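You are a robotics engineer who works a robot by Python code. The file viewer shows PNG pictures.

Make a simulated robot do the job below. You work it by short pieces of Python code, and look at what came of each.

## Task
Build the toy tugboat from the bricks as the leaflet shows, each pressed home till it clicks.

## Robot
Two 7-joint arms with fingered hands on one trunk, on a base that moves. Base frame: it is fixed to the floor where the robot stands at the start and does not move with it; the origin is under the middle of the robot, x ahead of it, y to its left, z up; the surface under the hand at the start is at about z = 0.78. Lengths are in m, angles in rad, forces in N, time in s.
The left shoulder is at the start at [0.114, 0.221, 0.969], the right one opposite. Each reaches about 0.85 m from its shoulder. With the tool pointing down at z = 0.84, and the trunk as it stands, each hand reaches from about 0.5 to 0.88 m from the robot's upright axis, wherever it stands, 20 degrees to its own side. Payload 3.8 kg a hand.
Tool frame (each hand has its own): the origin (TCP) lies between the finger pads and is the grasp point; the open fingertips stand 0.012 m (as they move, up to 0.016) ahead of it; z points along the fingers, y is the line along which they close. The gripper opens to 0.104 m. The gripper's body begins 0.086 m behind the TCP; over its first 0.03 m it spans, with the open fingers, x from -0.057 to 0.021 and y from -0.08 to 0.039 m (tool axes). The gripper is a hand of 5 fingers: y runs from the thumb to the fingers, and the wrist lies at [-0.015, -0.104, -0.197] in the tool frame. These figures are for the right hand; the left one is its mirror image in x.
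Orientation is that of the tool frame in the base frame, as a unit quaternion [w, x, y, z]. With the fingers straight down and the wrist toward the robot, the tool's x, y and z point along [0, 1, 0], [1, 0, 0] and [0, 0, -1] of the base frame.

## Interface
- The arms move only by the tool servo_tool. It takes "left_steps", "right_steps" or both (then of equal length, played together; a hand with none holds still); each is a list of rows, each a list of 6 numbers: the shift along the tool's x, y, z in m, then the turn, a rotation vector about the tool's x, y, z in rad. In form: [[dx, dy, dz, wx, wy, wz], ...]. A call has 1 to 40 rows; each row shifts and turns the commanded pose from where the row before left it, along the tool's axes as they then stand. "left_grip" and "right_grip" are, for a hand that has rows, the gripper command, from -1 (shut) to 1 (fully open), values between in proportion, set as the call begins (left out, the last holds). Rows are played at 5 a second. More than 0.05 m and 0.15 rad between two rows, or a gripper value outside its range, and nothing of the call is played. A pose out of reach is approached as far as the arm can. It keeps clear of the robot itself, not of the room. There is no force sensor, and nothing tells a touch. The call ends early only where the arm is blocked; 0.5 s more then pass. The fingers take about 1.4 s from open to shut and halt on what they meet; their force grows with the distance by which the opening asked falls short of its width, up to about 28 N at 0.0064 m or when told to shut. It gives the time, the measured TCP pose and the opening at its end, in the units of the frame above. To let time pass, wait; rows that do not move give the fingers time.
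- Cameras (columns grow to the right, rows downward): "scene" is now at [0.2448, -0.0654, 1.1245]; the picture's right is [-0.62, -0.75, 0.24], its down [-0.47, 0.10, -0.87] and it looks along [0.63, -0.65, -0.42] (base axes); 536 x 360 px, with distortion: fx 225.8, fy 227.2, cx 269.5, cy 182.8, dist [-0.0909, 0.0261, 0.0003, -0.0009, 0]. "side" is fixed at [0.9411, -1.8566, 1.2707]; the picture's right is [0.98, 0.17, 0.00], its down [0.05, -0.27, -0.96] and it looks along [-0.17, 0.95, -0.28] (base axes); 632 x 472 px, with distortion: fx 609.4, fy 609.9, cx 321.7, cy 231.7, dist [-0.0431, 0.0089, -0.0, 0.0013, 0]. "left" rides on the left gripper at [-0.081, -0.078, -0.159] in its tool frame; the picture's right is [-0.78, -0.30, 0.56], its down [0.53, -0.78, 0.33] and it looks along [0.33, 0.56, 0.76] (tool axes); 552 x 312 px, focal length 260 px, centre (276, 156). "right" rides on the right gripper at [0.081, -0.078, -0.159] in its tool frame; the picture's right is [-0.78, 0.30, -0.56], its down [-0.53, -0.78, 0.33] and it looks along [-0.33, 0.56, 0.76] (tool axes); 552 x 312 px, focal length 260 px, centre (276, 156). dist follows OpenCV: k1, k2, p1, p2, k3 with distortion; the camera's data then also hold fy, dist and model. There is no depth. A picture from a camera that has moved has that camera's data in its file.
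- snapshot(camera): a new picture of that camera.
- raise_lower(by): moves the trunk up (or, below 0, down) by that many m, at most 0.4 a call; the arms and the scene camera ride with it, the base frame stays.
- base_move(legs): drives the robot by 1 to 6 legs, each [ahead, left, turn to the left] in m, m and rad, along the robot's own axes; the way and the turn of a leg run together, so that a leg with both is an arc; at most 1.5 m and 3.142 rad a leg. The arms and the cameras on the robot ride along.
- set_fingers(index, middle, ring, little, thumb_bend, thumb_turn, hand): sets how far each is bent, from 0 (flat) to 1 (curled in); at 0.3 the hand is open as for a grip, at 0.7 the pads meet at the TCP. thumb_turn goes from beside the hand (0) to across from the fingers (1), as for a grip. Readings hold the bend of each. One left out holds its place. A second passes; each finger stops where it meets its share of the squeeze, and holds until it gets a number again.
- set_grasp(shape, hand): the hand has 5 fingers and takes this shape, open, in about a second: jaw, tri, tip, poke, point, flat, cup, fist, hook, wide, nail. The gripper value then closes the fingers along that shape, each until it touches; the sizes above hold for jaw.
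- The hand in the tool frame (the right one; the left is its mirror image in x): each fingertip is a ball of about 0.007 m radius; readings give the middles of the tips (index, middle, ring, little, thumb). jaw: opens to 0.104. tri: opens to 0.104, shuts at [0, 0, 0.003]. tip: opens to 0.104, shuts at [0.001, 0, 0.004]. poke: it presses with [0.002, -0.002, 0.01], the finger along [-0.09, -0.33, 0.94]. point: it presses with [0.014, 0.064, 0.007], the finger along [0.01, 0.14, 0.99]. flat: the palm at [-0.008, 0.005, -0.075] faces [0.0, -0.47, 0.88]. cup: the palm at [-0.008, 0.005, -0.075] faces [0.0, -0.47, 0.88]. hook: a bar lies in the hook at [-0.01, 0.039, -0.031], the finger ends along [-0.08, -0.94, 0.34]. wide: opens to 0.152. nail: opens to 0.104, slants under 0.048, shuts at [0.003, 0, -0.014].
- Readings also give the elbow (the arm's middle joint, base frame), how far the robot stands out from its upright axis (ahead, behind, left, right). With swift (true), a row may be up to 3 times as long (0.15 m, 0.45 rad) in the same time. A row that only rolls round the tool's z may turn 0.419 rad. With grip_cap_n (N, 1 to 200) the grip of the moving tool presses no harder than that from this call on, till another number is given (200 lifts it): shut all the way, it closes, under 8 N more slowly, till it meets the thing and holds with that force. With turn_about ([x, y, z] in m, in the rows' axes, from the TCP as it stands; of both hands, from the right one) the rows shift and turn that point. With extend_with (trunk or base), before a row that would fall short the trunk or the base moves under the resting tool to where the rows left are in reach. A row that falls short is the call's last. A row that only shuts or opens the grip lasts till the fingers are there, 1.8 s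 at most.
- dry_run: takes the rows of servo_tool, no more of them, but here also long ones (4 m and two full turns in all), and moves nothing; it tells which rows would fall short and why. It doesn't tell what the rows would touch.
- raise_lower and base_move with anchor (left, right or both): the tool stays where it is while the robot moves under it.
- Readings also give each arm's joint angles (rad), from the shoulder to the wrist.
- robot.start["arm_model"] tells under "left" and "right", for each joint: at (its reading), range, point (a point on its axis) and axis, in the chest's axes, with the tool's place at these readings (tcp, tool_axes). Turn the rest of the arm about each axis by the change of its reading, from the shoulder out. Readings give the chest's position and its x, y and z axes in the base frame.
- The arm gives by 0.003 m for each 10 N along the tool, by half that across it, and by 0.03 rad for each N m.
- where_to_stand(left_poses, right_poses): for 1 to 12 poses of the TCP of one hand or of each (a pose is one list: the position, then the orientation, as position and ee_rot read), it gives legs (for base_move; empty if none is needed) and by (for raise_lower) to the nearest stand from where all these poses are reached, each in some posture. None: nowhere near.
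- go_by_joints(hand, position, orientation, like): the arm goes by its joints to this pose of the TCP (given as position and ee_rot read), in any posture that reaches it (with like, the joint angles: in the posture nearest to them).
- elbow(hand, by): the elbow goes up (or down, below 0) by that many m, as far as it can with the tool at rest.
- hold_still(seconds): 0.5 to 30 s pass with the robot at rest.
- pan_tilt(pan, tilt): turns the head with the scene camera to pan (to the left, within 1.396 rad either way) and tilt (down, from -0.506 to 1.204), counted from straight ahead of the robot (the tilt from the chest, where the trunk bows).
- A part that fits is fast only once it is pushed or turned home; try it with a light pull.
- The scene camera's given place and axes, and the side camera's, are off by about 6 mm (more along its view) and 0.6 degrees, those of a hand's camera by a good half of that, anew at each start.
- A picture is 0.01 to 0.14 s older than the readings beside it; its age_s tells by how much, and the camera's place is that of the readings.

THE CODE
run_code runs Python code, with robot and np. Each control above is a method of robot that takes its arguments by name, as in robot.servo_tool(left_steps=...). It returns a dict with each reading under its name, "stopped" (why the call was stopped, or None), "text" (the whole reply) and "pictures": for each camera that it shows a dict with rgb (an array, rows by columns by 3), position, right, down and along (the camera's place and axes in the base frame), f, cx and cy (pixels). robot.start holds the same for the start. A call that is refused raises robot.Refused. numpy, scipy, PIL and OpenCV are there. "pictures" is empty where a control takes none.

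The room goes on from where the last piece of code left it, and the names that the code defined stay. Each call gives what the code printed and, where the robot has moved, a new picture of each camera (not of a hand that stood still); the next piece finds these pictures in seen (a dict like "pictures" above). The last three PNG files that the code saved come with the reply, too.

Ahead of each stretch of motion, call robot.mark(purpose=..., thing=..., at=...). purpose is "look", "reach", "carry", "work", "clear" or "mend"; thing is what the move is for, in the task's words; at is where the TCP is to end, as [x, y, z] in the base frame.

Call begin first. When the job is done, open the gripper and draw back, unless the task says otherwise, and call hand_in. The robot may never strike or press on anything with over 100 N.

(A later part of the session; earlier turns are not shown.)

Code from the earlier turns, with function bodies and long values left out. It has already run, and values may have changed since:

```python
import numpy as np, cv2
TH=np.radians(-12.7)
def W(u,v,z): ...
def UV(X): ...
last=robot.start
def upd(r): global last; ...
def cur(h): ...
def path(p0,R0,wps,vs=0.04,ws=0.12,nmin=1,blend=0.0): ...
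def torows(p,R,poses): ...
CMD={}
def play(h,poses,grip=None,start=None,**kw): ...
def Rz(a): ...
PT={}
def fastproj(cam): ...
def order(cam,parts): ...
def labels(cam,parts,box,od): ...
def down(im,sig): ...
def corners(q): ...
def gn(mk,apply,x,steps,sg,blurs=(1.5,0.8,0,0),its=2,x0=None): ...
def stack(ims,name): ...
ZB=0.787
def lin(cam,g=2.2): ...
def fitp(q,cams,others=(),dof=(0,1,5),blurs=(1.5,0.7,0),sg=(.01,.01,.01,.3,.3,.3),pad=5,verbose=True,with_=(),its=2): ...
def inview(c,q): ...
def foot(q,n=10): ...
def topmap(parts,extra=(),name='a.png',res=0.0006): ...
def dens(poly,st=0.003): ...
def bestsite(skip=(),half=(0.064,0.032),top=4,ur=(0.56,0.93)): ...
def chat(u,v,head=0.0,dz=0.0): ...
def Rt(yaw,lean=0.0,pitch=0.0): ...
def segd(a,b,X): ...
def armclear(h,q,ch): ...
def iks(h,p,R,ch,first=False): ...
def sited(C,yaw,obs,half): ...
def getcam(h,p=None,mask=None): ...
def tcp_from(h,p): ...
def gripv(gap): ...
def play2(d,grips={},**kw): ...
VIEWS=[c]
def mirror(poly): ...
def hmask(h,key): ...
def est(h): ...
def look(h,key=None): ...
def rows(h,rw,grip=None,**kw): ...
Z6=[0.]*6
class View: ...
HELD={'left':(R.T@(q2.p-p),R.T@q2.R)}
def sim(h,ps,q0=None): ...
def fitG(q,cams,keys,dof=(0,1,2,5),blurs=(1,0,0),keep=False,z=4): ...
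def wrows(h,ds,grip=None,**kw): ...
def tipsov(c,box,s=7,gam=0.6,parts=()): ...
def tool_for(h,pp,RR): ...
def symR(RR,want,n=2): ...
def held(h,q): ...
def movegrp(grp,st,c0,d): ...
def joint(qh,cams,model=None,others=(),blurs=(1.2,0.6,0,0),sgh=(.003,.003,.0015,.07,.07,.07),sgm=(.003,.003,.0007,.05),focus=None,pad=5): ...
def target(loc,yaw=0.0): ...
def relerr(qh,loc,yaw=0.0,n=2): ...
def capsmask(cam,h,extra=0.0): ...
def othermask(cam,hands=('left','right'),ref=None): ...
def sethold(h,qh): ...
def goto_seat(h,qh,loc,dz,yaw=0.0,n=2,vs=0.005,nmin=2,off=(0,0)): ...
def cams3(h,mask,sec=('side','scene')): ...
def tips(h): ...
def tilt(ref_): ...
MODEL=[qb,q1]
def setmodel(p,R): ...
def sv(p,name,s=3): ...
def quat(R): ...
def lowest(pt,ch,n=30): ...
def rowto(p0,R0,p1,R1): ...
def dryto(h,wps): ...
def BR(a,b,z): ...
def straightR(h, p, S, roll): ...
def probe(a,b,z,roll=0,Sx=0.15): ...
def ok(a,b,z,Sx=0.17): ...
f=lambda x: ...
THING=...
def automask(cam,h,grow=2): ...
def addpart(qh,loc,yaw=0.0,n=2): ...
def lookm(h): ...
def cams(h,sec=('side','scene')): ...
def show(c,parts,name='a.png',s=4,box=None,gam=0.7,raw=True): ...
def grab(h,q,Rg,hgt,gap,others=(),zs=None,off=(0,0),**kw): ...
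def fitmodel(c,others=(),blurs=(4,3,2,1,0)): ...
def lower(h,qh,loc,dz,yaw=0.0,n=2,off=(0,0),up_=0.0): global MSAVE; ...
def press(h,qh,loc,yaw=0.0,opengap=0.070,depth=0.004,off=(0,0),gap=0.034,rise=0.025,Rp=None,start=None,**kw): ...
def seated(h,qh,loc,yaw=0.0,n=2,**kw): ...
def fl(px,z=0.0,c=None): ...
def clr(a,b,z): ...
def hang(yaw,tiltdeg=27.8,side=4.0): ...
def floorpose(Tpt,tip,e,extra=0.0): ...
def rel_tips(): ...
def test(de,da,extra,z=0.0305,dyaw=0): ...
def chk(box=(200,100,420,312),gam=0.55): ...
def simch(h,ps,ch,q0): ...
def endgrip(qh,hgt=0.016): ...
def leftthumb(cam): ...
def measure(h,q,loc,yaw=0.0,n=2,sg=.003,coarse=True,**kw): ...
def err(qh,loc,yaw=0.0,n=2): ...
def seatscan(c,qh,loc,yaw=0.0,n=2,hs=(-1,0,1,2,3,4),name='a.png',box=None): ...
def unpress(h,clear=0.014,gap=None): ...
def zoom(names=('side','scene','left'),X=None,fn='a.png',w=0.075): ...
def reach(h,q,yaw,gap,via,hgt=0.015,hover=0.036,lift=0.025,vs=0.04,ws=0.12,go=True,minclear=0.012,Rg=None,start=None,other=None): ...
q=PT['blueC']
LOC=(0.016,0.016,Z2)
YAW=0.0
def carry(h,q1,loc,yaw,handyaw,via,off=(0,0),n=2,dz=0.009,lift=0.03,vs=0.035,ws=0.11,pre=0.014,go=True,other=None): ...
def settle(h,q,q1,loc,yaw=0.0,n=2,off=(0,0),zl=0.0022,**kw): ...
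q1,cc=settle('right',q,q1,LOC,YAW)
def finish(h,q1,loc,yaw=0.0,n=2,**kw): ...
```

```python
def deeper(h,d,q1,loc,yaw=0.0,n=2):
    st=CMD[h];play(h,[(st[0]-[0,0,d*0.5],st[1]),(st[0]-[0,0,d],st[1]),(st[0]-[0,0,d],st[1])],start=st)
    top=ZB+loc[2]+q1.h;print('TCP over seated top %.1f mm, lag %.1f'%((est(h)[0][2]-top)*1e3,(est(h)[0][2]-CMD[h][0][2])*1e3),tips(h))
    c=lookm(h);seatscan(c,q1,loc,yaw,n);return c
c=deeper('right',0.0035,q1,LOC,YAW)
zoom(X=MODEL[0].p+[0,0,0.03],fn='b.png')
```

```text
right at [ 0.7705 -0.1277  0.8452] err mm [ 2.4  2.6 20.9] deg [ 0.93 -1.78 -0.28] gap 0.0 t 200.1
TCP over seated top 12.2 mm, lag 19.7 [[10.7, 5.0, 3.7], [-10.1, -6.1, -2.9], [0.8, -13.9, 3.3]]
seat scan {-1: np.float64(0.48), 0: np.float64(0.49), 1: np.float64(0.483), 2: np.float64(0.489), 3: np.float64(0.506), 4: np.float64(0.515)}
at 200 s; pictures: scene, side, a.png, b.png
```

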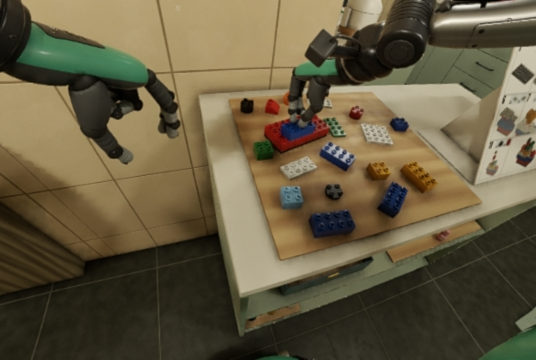

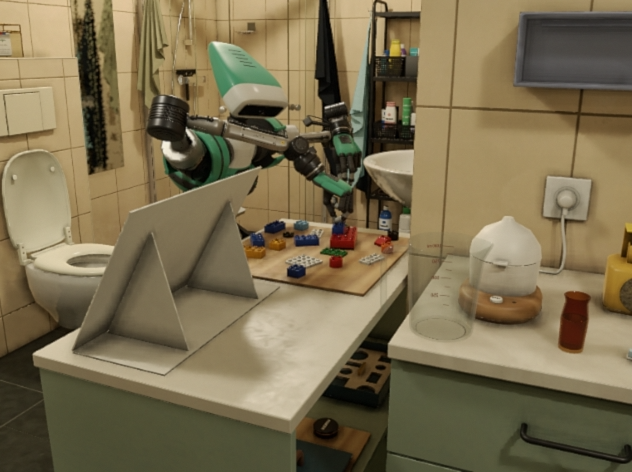

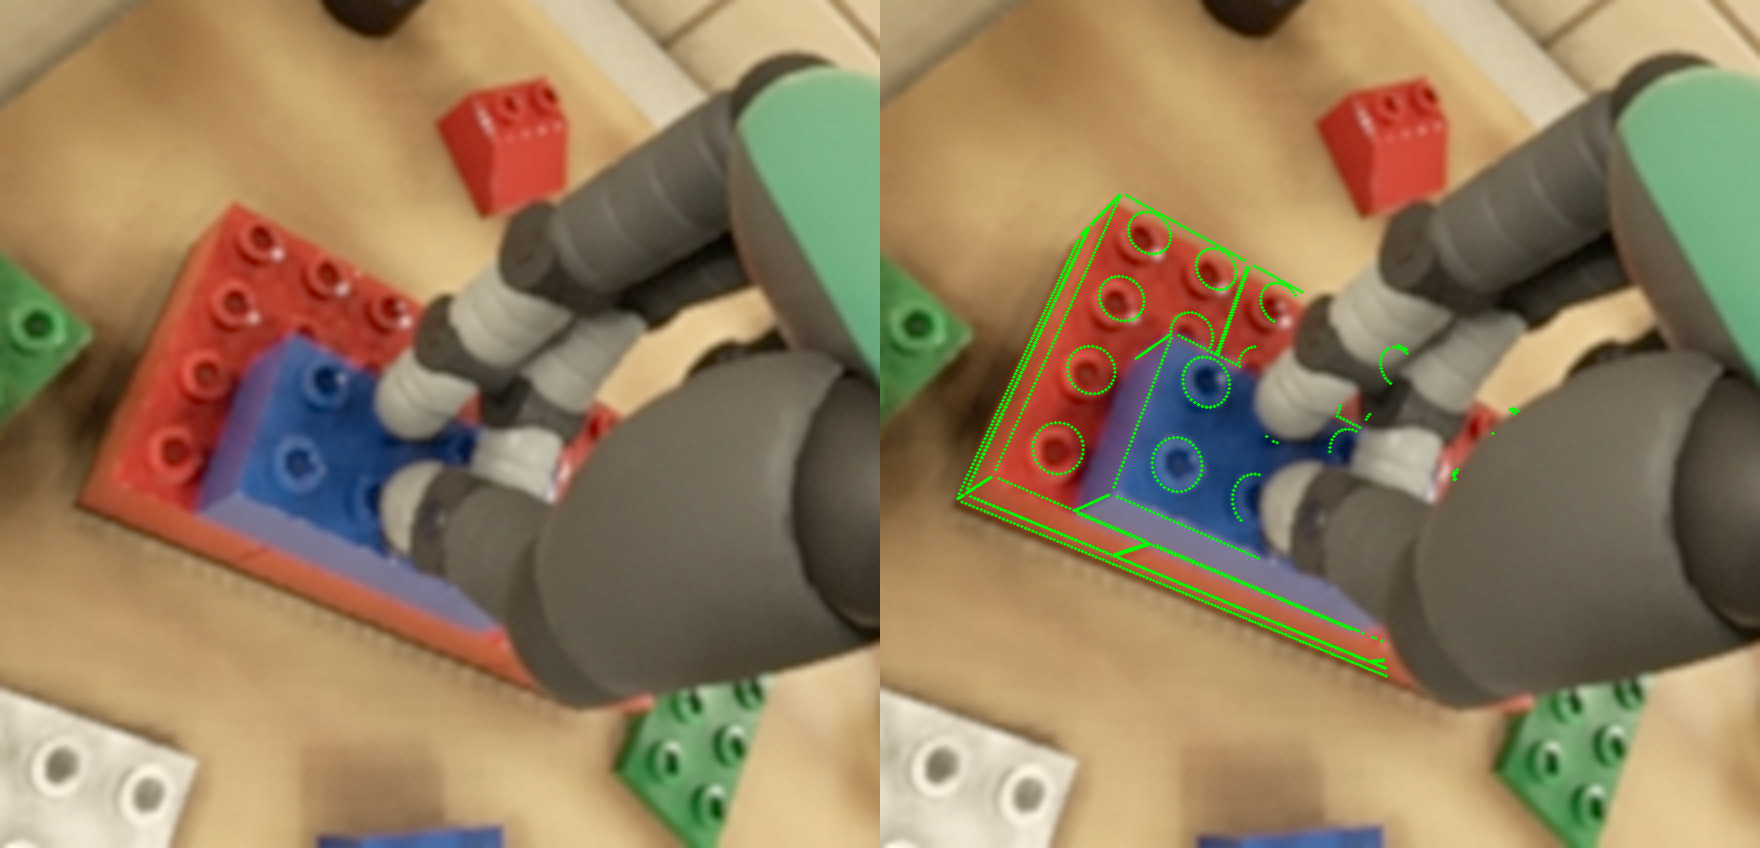

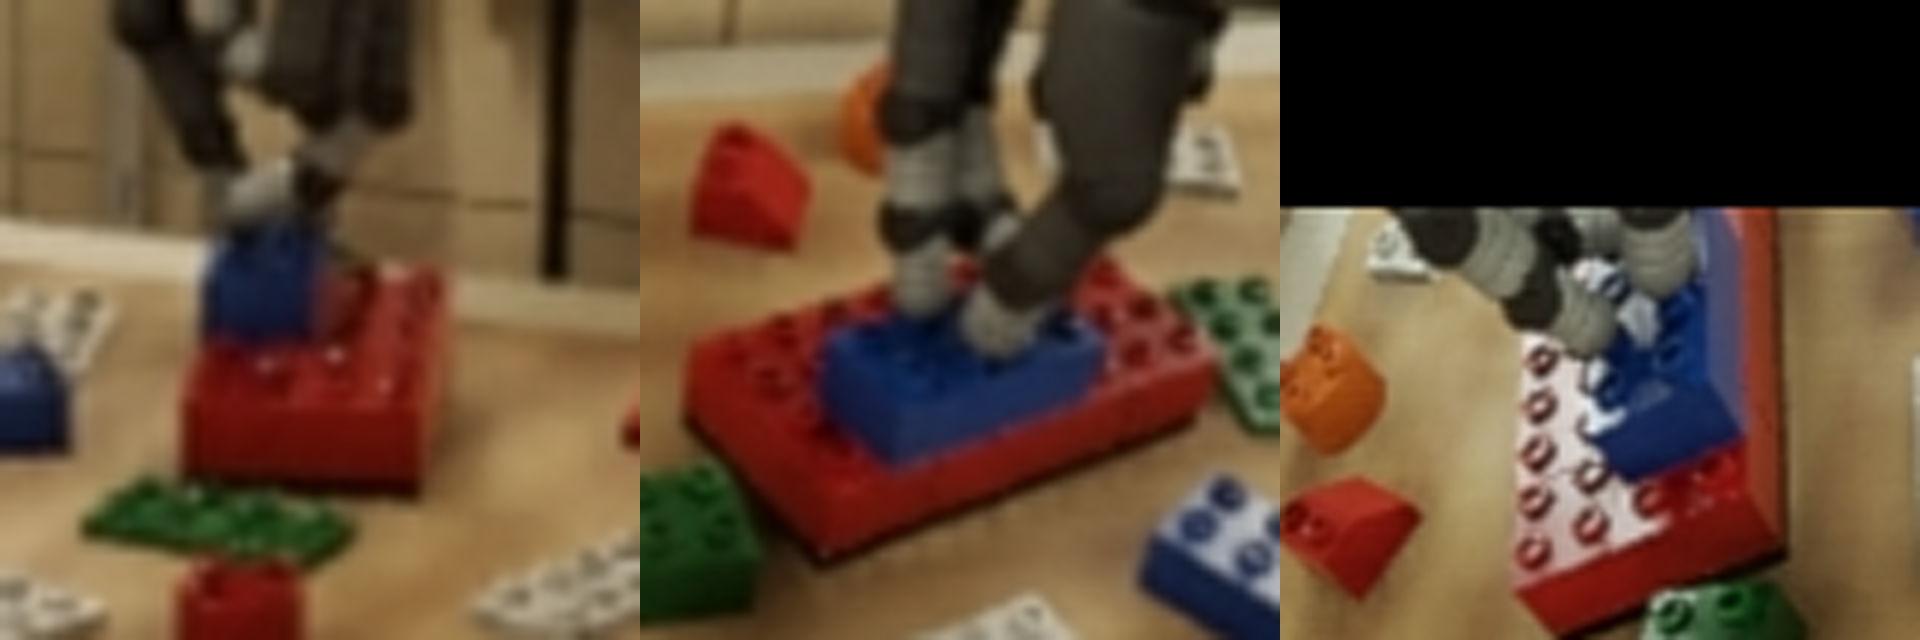

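```python
vv=[v for v in VIEWS if v.get('h')=='side' and v.get('clock',0)>191.5]
for v in vv:
    im=v['rgb'].astype(float);b_=np.clip(im[215:245,333:342,2]-im[215:245,333:342,0]*0.8-8,0,None).mean(1)
    r_=(im[215:245,333:342,0]-im[215:245,333:342,2]).mean(1)
    print(v['clock'],np.round(r_[4:24]).astype(int).tolist())
def seatscan(c,qh,loc,yaw=0.0,n=2,hs=(-1,0,1,2,3,4),name='a.png',box=None):
    keep=(MODEL[0].p.copy(),MODEL[0].R.copy());out=[];best=None
    qq=qh.copy();tp,TR=target(loc,yaw);qq.p=tp+[0,0,0.001];qq.R=symR(TR,qh.R,n);grp=MODEL[1:]+[qq];sg=(.005,.005,.003,.02,.02,.04)
    fitp(MODEL[0],c,with_=grp,dof=(0,1,5),blurs=(3,2,1.2),verbose=False,its=3)
    fitp(MODEL[0],c,with_=grp,dof=range(6),blurs=(1.2,0.6,0),sg=sg,verbose=False,its=3);k2=(MODEL[0].p.copy(),MODEL[0].R.copy())
    for hh in hs:
        setmodel(*k2);tp,TR=target(loc,yaw);qq.p=tp+MODEL[0].R[:,2]*hh*1e-3;qq.R=symR(TR,qh.R,n)
        vs=fitp(MODEL[0],c,with_=grp,dof=range(6),blurs=(0.6,0,0),sg=sg,verbose=False);out.append(float(vs[0].cost))
        if best is None or out[-1]<best[0]: best=(out[-1],[a.copy() for a in MODEL+[qq]])
    print('seat scan',[(a,round(b,3)) for a,b in zip(hs,out)]);show(c,best[1],name,box=box);setmodel(*keep)
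seatscan(c,q1,LOC,YAW)
```

```text
192.0 [7, -1, -5, -10, -13, -15, -16, -14, -12, -12, -11, -10, -6, 2, 13, 23, 31, 36, 41, 52]
193.3 [6, -3, -8, -11, -14, -15, -14, -13, -12, -12, -11, -9, -3, 9, 19, 29, 33, 35, 39, 49]
194.5 [40, 18, 5, -4, -10, -14, -14, -15, -12, -11, -9, -8, -6, -2, 7, 21, 31, 38, 42, 49]
199.1 [21, 15, 8, 3, 0, -3, -7, -10, -12, -12, -10, -9, -7, -4, 2, 13, 27, 41, 38, 44]
200.1 [20, 15, 8, 2, -1, -4, -8, -10, -11, -11, -10, -9, -7, -4, 2, 13, 27, 41, 38, 42]
seat scan [(-1, 0.396), (0, 0.382), (1, 0.376), (2, 0.381), (3, 0.391), (4, 0.403)]
at 200 s; pictures: a.png
```

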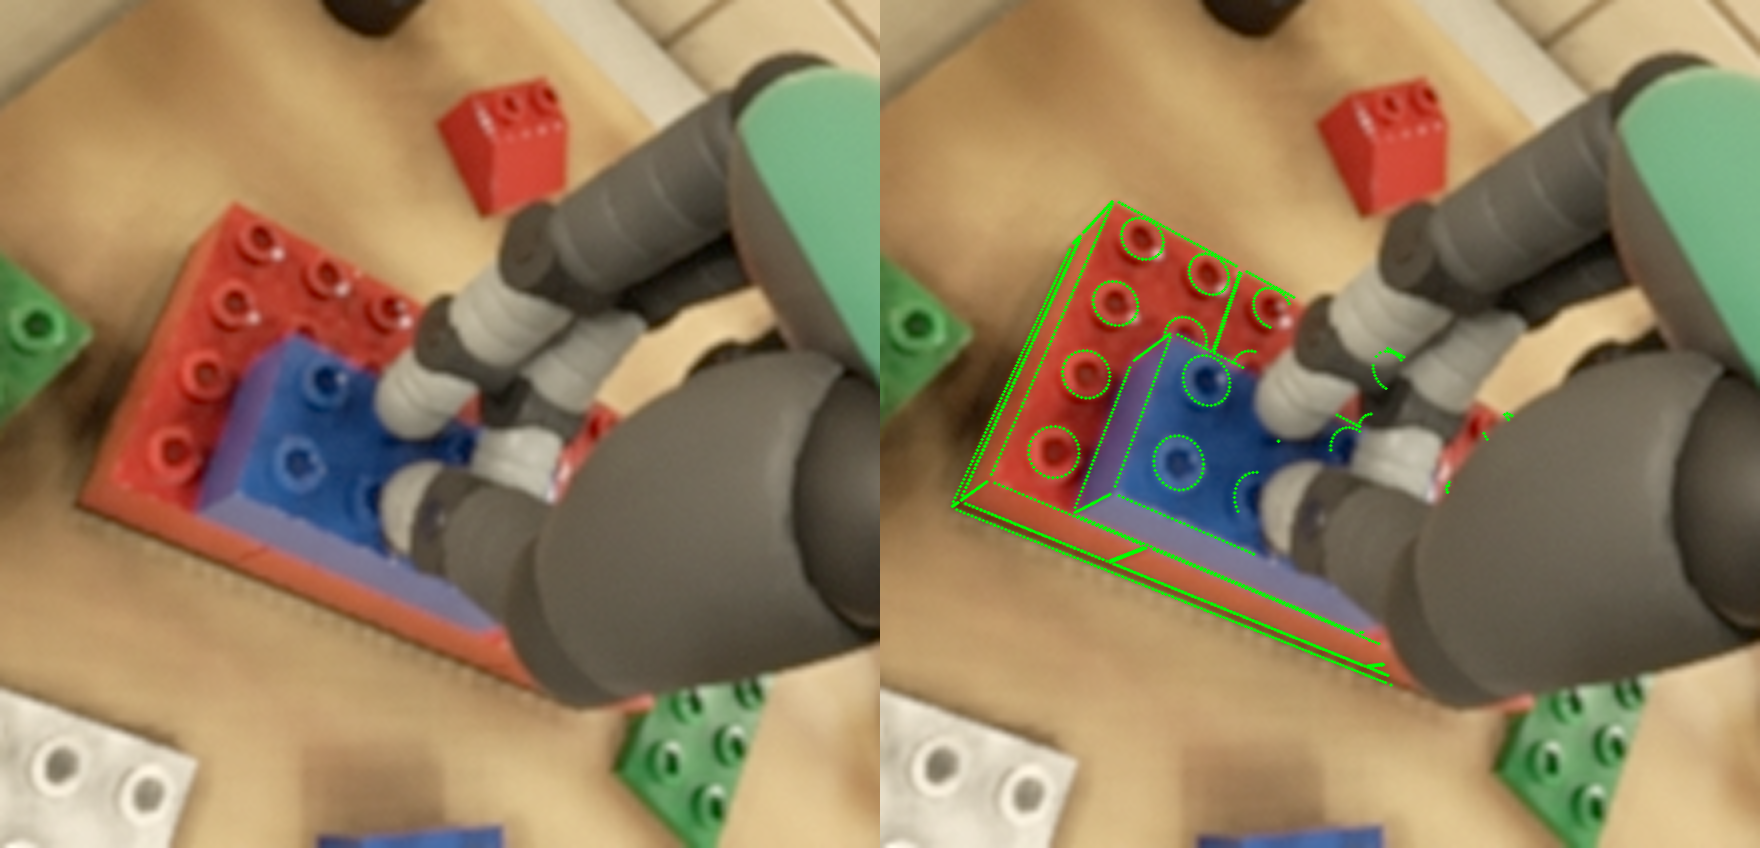

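```python
def unpress(h,qh=None,loc=None,yaw=0.0,n=2,clear=0.018,gap=None):
    t=np.array(last[h+'_fingertips']);g=max(0.002,max(t[0,1],t[1,1])-t[4,1]-0.0148) if gap is None else gap
    st=CMD[h];z1=est(h)[0][2]
    robot.mark(purpose='clear',thing='tugboat',at=[float(st[0][0]),float(st[0][1]),float(z1+clear)])
    play(h,[(np.r_[st[0][:2],z],st[1]) for z in (st[0][2]+0.6*(z1-st[0][2]),z1+0.001,z1+0.5*clear,z1+clear)],gripv(g),start=st);print(tips(h))
    c=lookm(h);grp=MODEL[1:];
    if qh is not None:
        qq=qh.copy();tp,TR=target(loc,yaw);qq.p=tp;qq.R=symR(TR,qh.R,n);grp=grp+[qq]
    setmodel(np.r_[MODEL[0].p[:2],ZB],Rz(MODEL[0].yaw))
    fitp(MODEL[0],c,with_=grp,blurs=(3,2,1.2,0.5),its=3)
    if qh is not None: seatscan(c,qh,loc,yaw,n)
    zoom(X=MODEL[0].p+[0,0,0.035],fn='b.png',names=('side','scene','left' if h=='right' else 'right'));return c
c=unpress('right',q1,LOC,YAW)
```

```text
right at [ 0.7679 -0.1285  0.8651] err mm [-0.2  1.9  3.1] deg [ 0.2  -0.37  0.05] gap 0.0031 t 201.5
[[7.6, 8.8, 4.5], [-7.3, 9.0, 4.2], [0.4, -10.1, 2.7]]
base uv [ 0.7862 -0.1415  0.787 ] yaw 106.47 | moved mm [-1.61 -0.1   0.  ] deg [0.   0.   0.68] | sd [0.03 0.03 0.05] cost [0.45]
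seat scan [(-1, 0.409), (0, 0.391), (1, 0.39), (2, 0.397), (3, 0.409), (4, 0.43)]
at 201 s; pictures: scene, right, side, a.png, b.png
```

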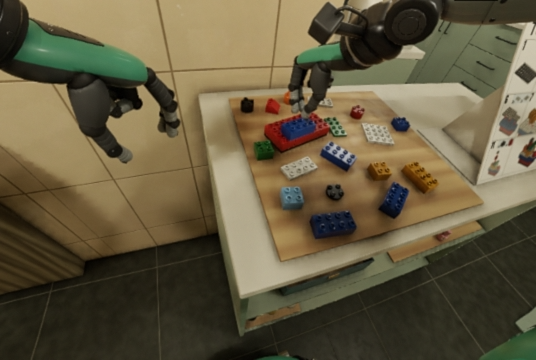

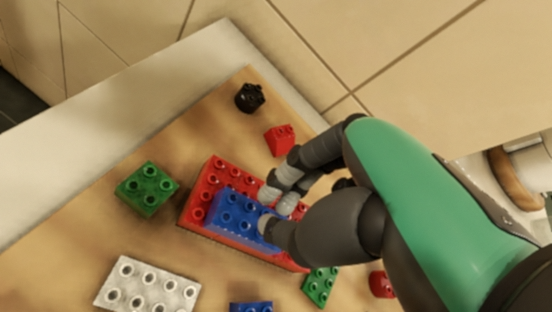

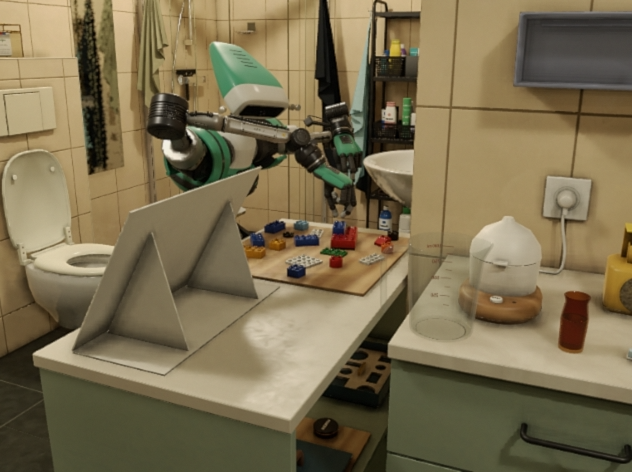

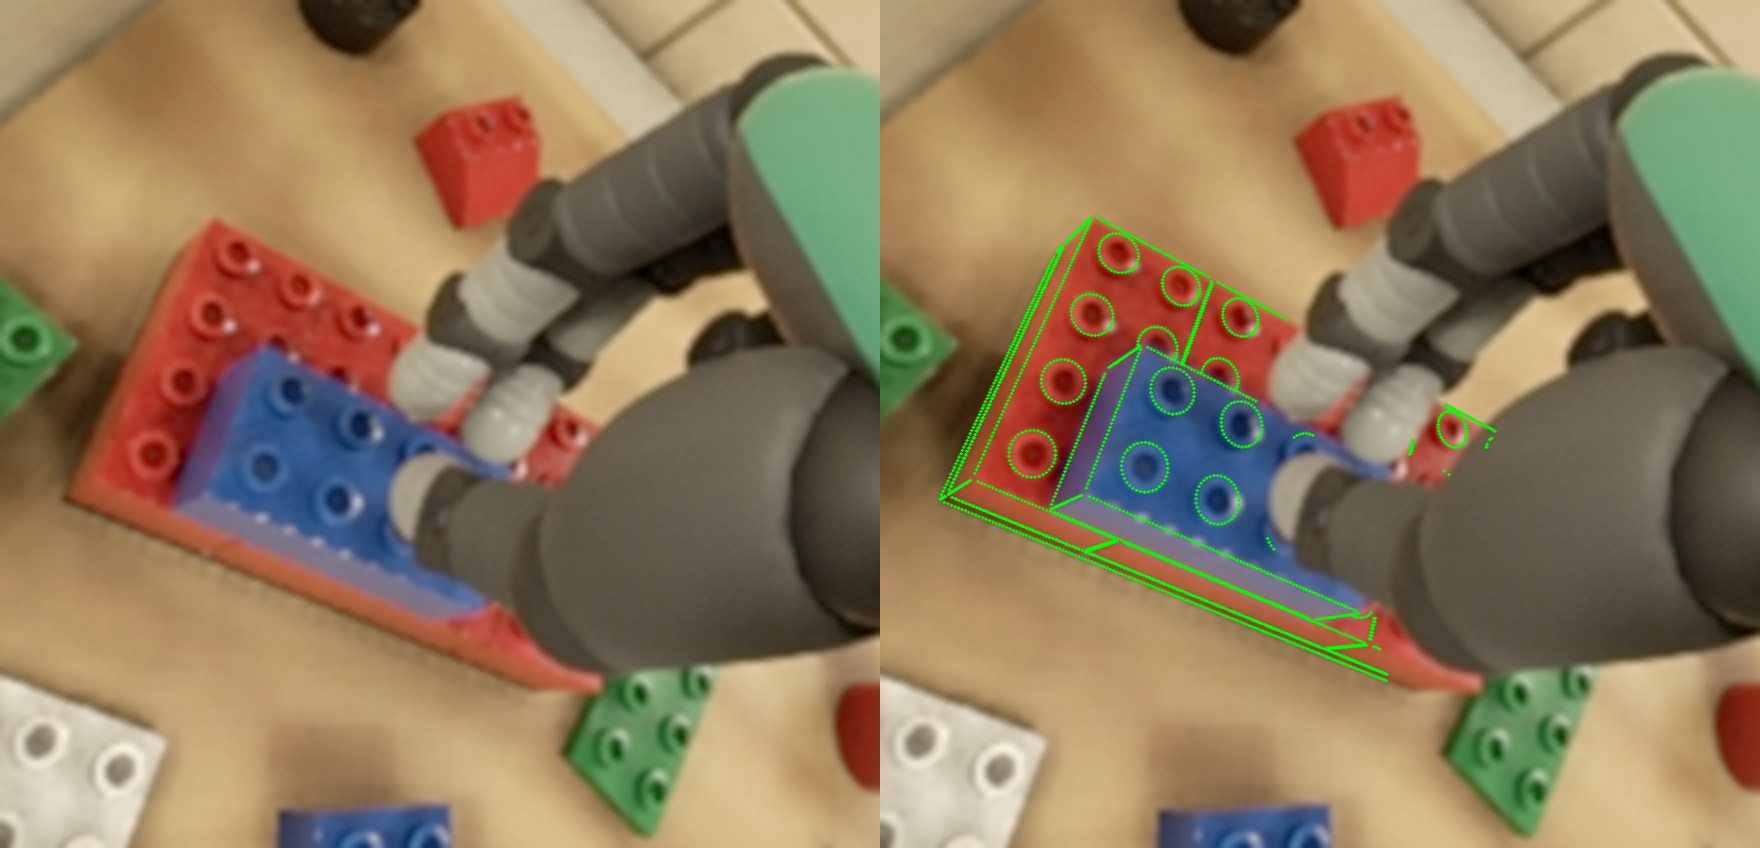

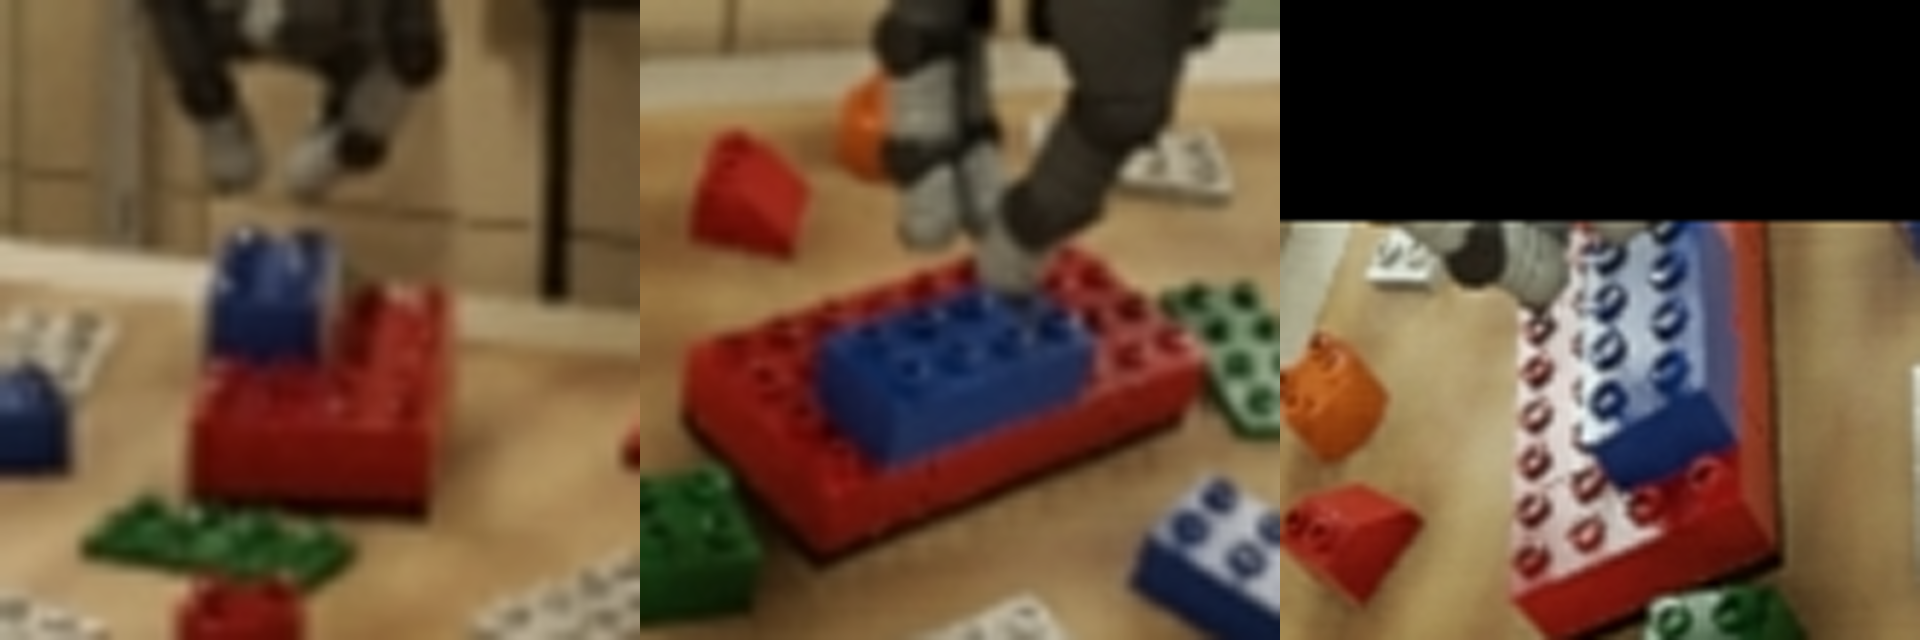

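```python
addpart(q1,LOC,YAW);qm=MODEL[-1]
Rg=Rt(np.degrees(MODEL[0].yaw-TH)-90);pg=qm.p+[0,0,0.0165];st=est('right')
robot.mark(purpose='work',thing='blue 2x4 brick',at=list(pg))
pa=np.r_[pg[:2],st[0][2]]
r=play('right',[((st[0]+pa)/2,st[1]),(pa,Rg)]+path(pa,Rg,[(pg,Rg)],vs=0.01,nmin=4),gripv(0.044),start=st)
rows('right',[Z6],gripv(0.019));print(tips('right'))
c0=lookm('right');fitmodel(c0,blurs=(2,1,0));sethold('right',MODEL[0])
wrows('right',[(0,0,0.004),(0,0,0.005)])
p,R=est('right');setmodel(p+R@HELD['right'][0],R@HELD['right'][1])
c=lookm('right');fitp(MODEL[0],c,with_=MODEL[1:],dof=range(6),blurs=(2,1,0),sg=(.004,.004,.006,.08,.08,.05),its=3);show(c,MODEL);zoom(fn='b.png')
```

```text
right at [ 0.7694 -0.1321  0.8301] err mm [ 3.  -1.4  1. ] deg [-0.08 -0.35 -0.04] gap 0.0425 t 204.4
right at [ 0.7693 -0.1322  0.8301] gap 0.0339 t 209.6
[[9.7, 25.3, 4.7], [-8.2, 21.1, 2.2], [0.1, -23.6, 3.1]]
base uv [ 0.7857 -0.1421  0.787 ] yaw 107.68 | moved mm [-0.58 -0.6   0.  ] deg [0.   0.   1.22] | sd [0.02 0.02 0.04] cost [0.41]
right at [ 0.7687 -0.1312  0.8371] gap 0.027 t 212.9
base uv [ 0.786 -0.139  0.794] yaw 106.55 | moved mm [-1.15  2.12 -0.17] deg [ 2.2   2.92 -1.14] | sd [0.05 0.04 0.06 0.05 0.05 0.03] cost [0.36]
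at 213 s; pictures: scene, right, side, a.png, b.png
```

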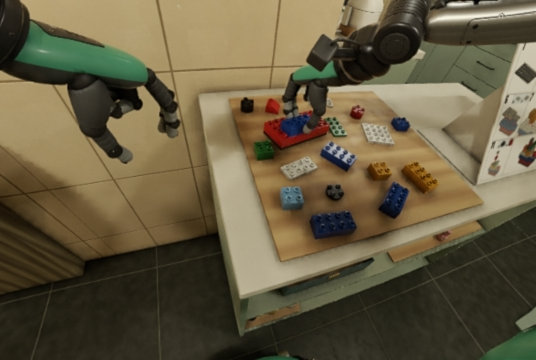

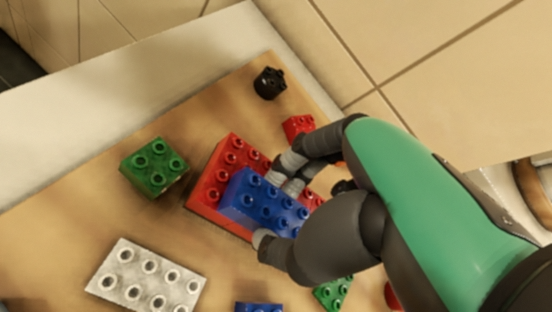

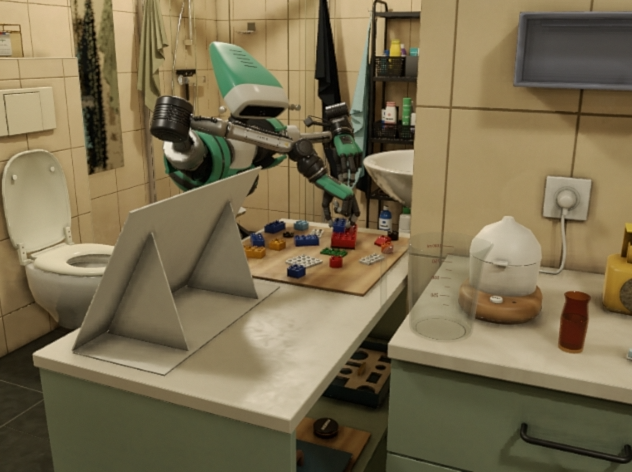

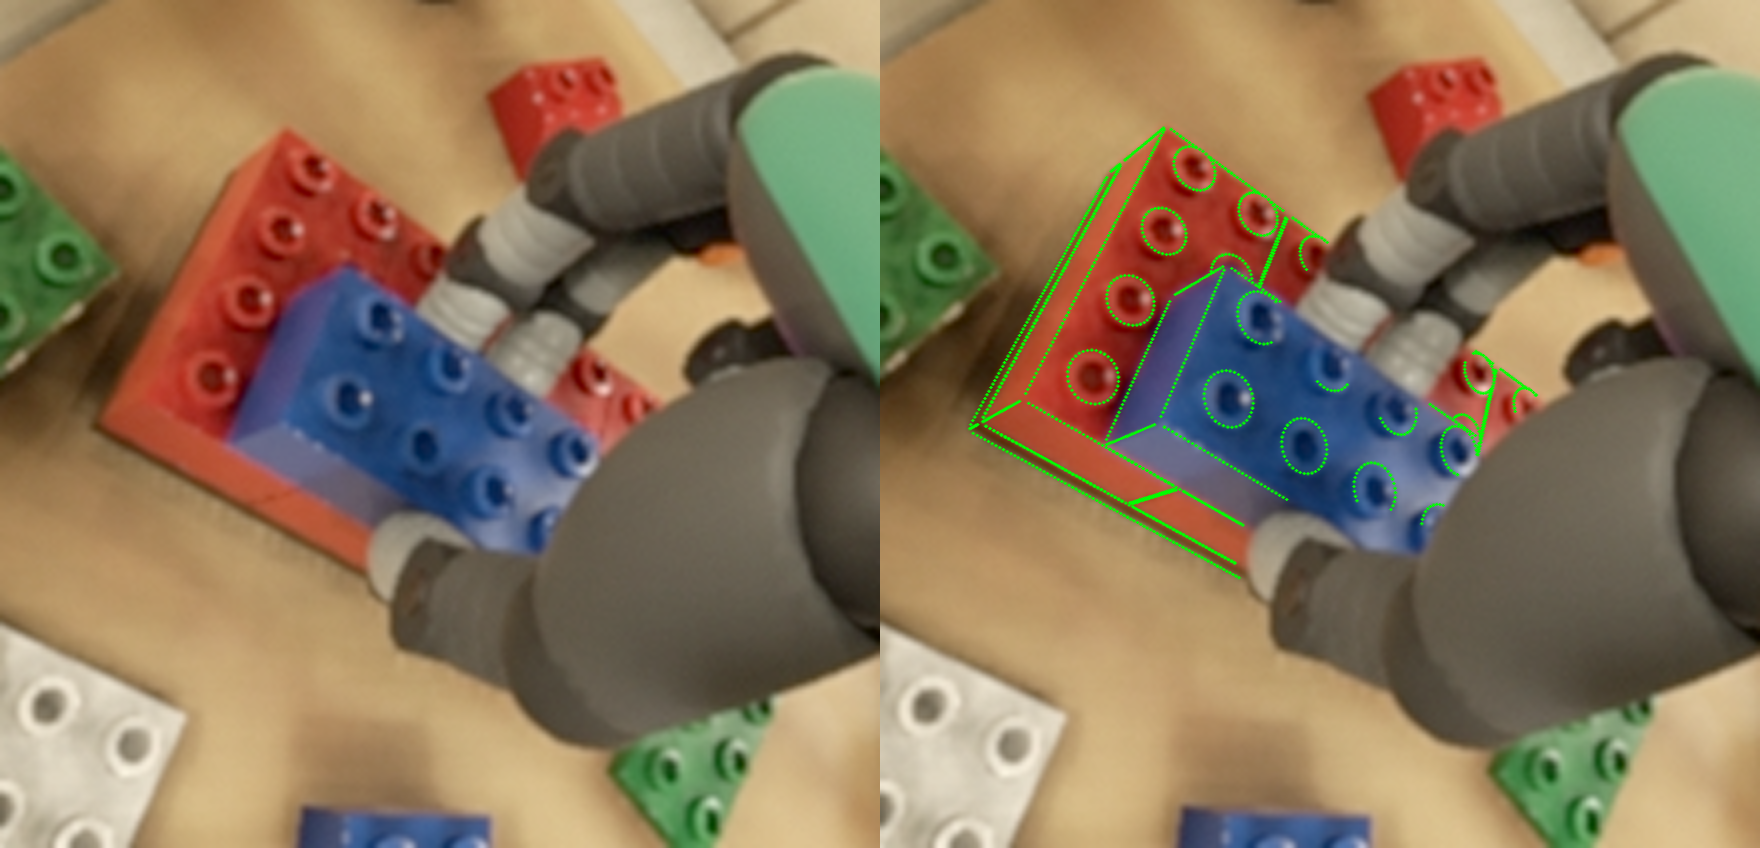

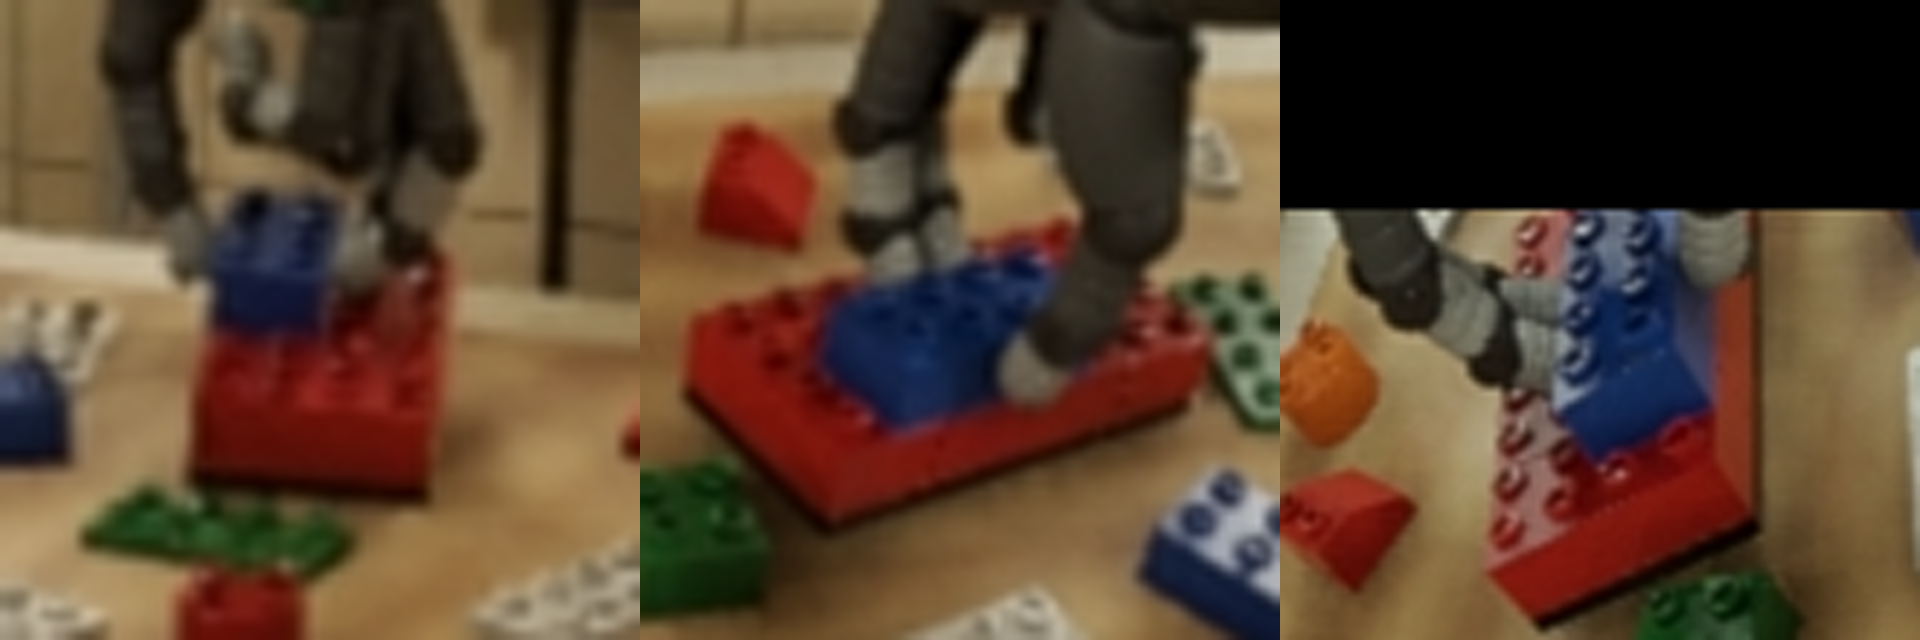

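```python
st=est('right');Rd=Rz(np.radians(3.0));dd=W(0.803,-0.134,0)-np.r_[MODEL[0].p[:2],0]
pt=MODEL[0].p+Rd@(st[0]-MODEL[0].p)+dd
robot.mark(purpose='carry',thing='tugboat hull',at=list(pt-[0,0,0.009]))
play('right',[(st[0]+(pt-st[0])*0.35,st[1]),(st[0]+(pt-st[0])*0.8,Rd@st[1]),(pt-[0,0,0.003],Rd@st[1]),(pt-[0,0,0.007],Rd@st[1]),(pt-[0,0,0.0085],Rd@st[1])],start=st)
robot.mark(purpose='clear',thing='tugboat hull',at=list(pt+[0,0,0.03]))
wrows('right',[(0,0,0),(0,0,0.002),(0,0,0.008),(0,0,0.016),(0,0,0.012)],gripv(0.044))
setmodel(W(0.803,-0.134,ZB),Rz(TH+np.radians(110)))
c=lookm('right');fitmodel(c,blurs=(3,2,1.2,0.5,0));show(c,MODEL,s=3,box=(0,0,552,312),raw=False)
```

```text
right at [ 0.7849 -0.1286  0.8294] err mm [-1.1 -0.7  2. ] deg [-0.1  -0.06 -0.1 ] gap 0.025 t 214.4
right at [ 0.785  -0.1265  0.8679] gap 0.0446 t 216.8
base uv [ 0.8028 -0.1365  0.787 ] yaw 109.97 | moved mm [-0.18 -2.5   0.  ] deg [ 0.    0.   -0.03] | sd [0.02 0.02 0.03] cost [0.44]
at 217 s; pictures: scene, right, side, a.png
```

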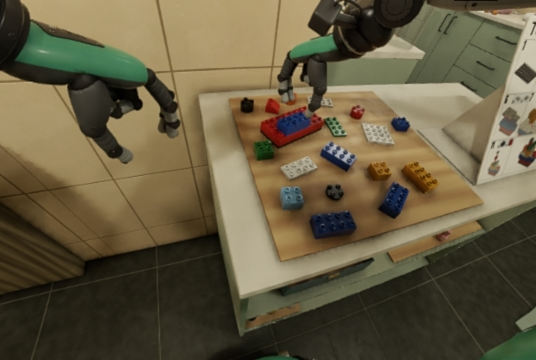

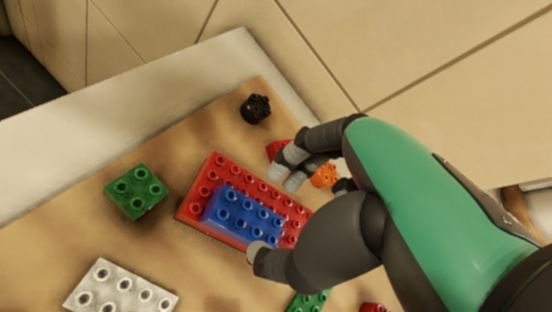

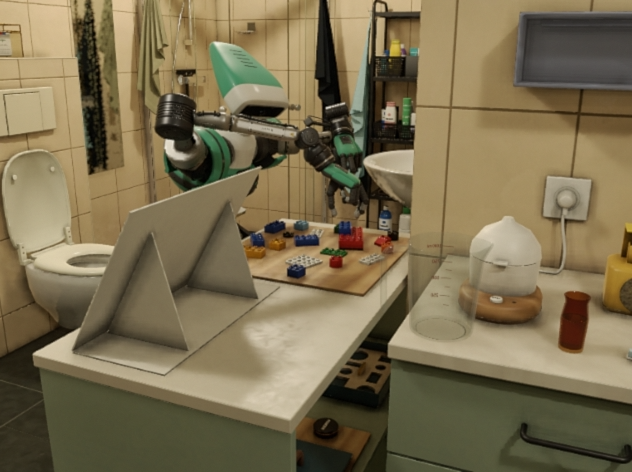

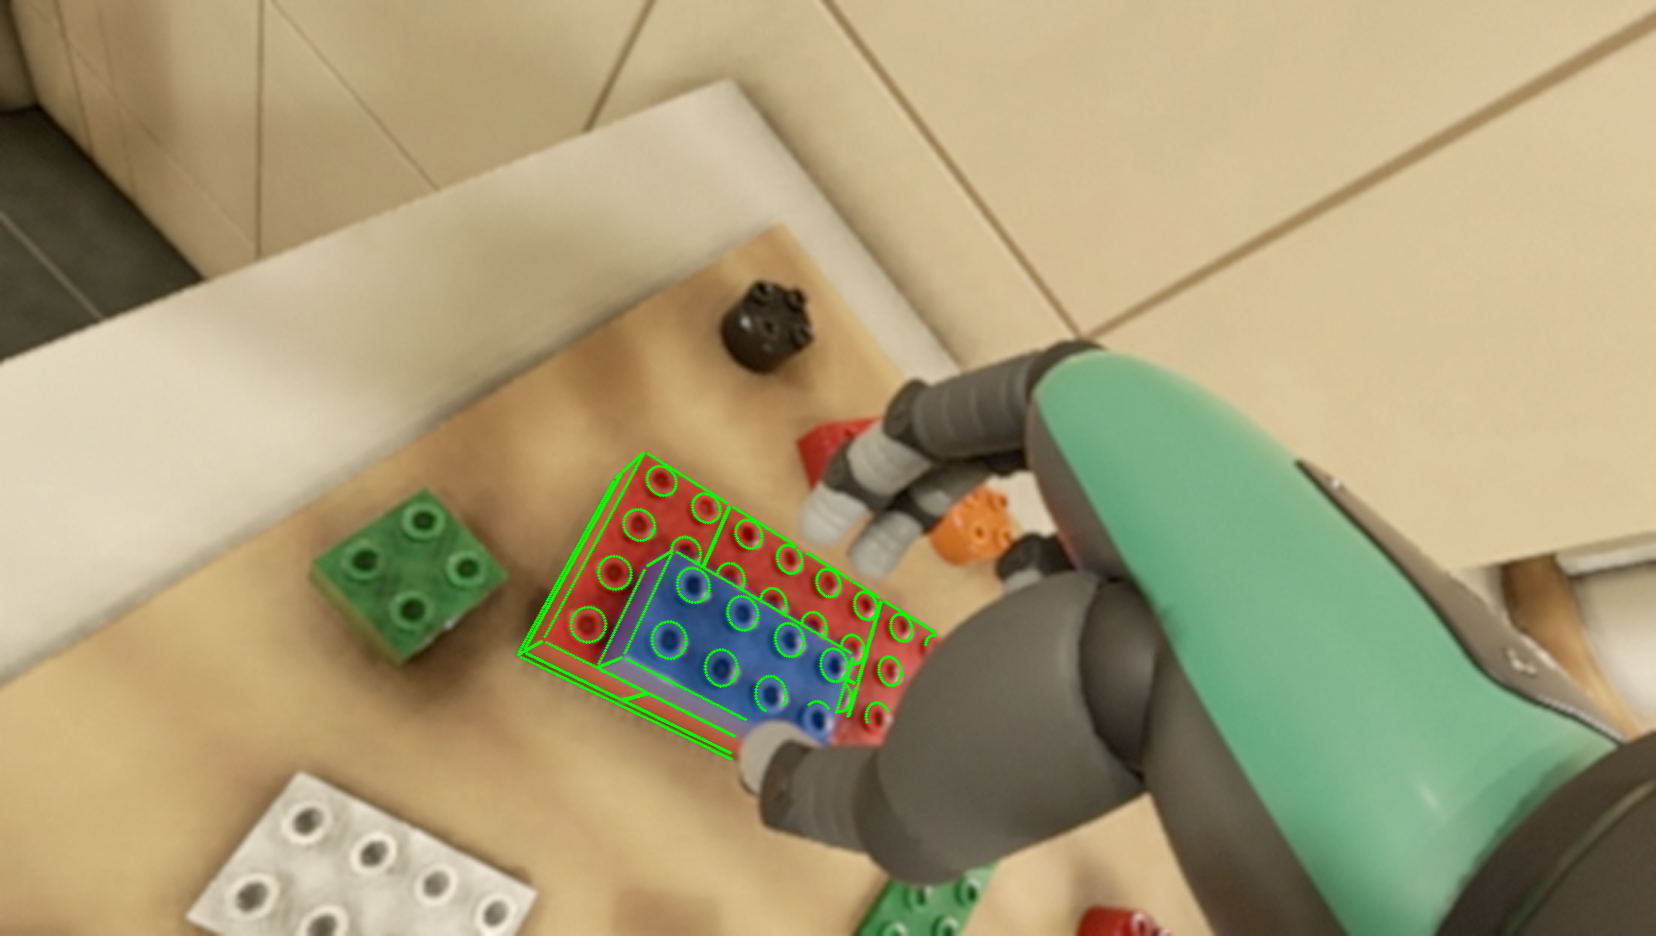

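```python
def reach(h,q,yaw,gap,via,hgt=0.015,hover=0.036,lift=0.025,vs=0.04,ws=0.12,go=True,minclear=0.012,Rg=None,start=None,other=None,**kw):
    Rg=Rt(yaw) if Rg is None else Rg;pg=q.p+[0,0,hgt];st=est(h) if start is None else start
    ps=path(*st,([(st[0]+[0,0,lift],st[1])] if lift else [])+via+[(pg+[0,0,hover+0.012],Rg),(pg+[0,0,hover],Rg)],vs=vs,ws=ws)
    s_,qq=sim(h,ps+[(pg,Rg)]);print('rows',len(ps),'ikerr',s_[:,0].max().round(4),'clear',s_[:,1:3].min(0).round(3),'elbow',s_[-1,3:].round(3),'minz',s_[:,5].min().round(3),qq.round(2))
    a={h+'_steps':torows(*st,ps)}
    if other is not None:
        oh=other[0];a[oh+'_steps']=torows(*cur(oh),other[1]);so,qo=sim(oh,other[1]);print('other clear',so[:,1:3].min(0).round(3),so[-1,3:].round(3),qo.round(2))
    n=max(len(v) for v in a.values());a={k:v+[[0.]*6]*(n-len(v)) for k,v in a.items()}
    t=robot.dry_run(**{k:v+[torows(*ps[-1],[(pg,Rg)])[0] if k[0]==h[0] else [0.]*6] for k,v in a.items()})['text'].split('\n')[0]
    if 'every row' not in t or s_[:,1:3].min()<minclear: raise RuntimeError('NOT MOVED '+t)
    if not go: return None
    robot.mark(purpose='reach',thing=THING[q.name],at=[float(x) for x in pg])
    if gap is not None: a[h+'_grip']=gripv(gap)
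    if other is not None and len(other)>2 and other[2] is not None: a[oh+'_grip']=gripv(other[2])
    r=upd(robot.servo_tool(**a,**kw));CMD[h]=ps[-1];print(h,UV(cur(h)[0]),'t',r['clock'],'elbow',UV(r[h+'_elbow']),r[h+'_shape'],r[h+'_bend'])
    c=lookm(h);fitp(q,c,blurs=(3,1.8,0.8,0));show(c,[q],s=3,box=(0,0,552,312),raw=False);return c
q=PT['blueA'];yw=np.degrees(q.yaw-TH)-180;print(UV(q.p),yw)
sr=cur('right');psr=path(*sr,[(W(0.76,-0.22,0.895),Rt(15)),(W(0.74,-0.31,0.89),Rt(10))])
c=reach('left',q,yw,0.078,[(W(0.63,0.0,0.875),Rt(-75))],lift=0,other=('right',psr,0.078),grip_cap_n=200)
```

```text
[ 0.5649 -0.1117  0.787 ] -96.16277402062995
rows 10 ikerr 0.0 clear [0.33  0.293] elbow [0.602 0.315 0.942] minz 0.942 [ 1.81  0.11 -1.4   1.81  1.47 -1.11  0.02]
other clear [0.108 0.134] [ 0.333 -0.419  0.995] [ 0.25  1.61  0.42  1.89  1.6  -1.21  0.17]
left [ 0.5679 -0.113   0.8378] t 219.3 elbow [0.6039 0.3101 0.9553] tri [0.4, 0.4, 0.95, 0.96, 0.39, 0.99]
blueA uv [ 0.567  -0.1133  0.787 ] yaw 83.76 | moved mm [ 2.14 -1.6   0.  ] deg [ 0.    0.   -0.07] | sd [0.02 0.02 0.05] cost [0.29]
at 219 s; pictures: scene, right, left, side, a.png
```

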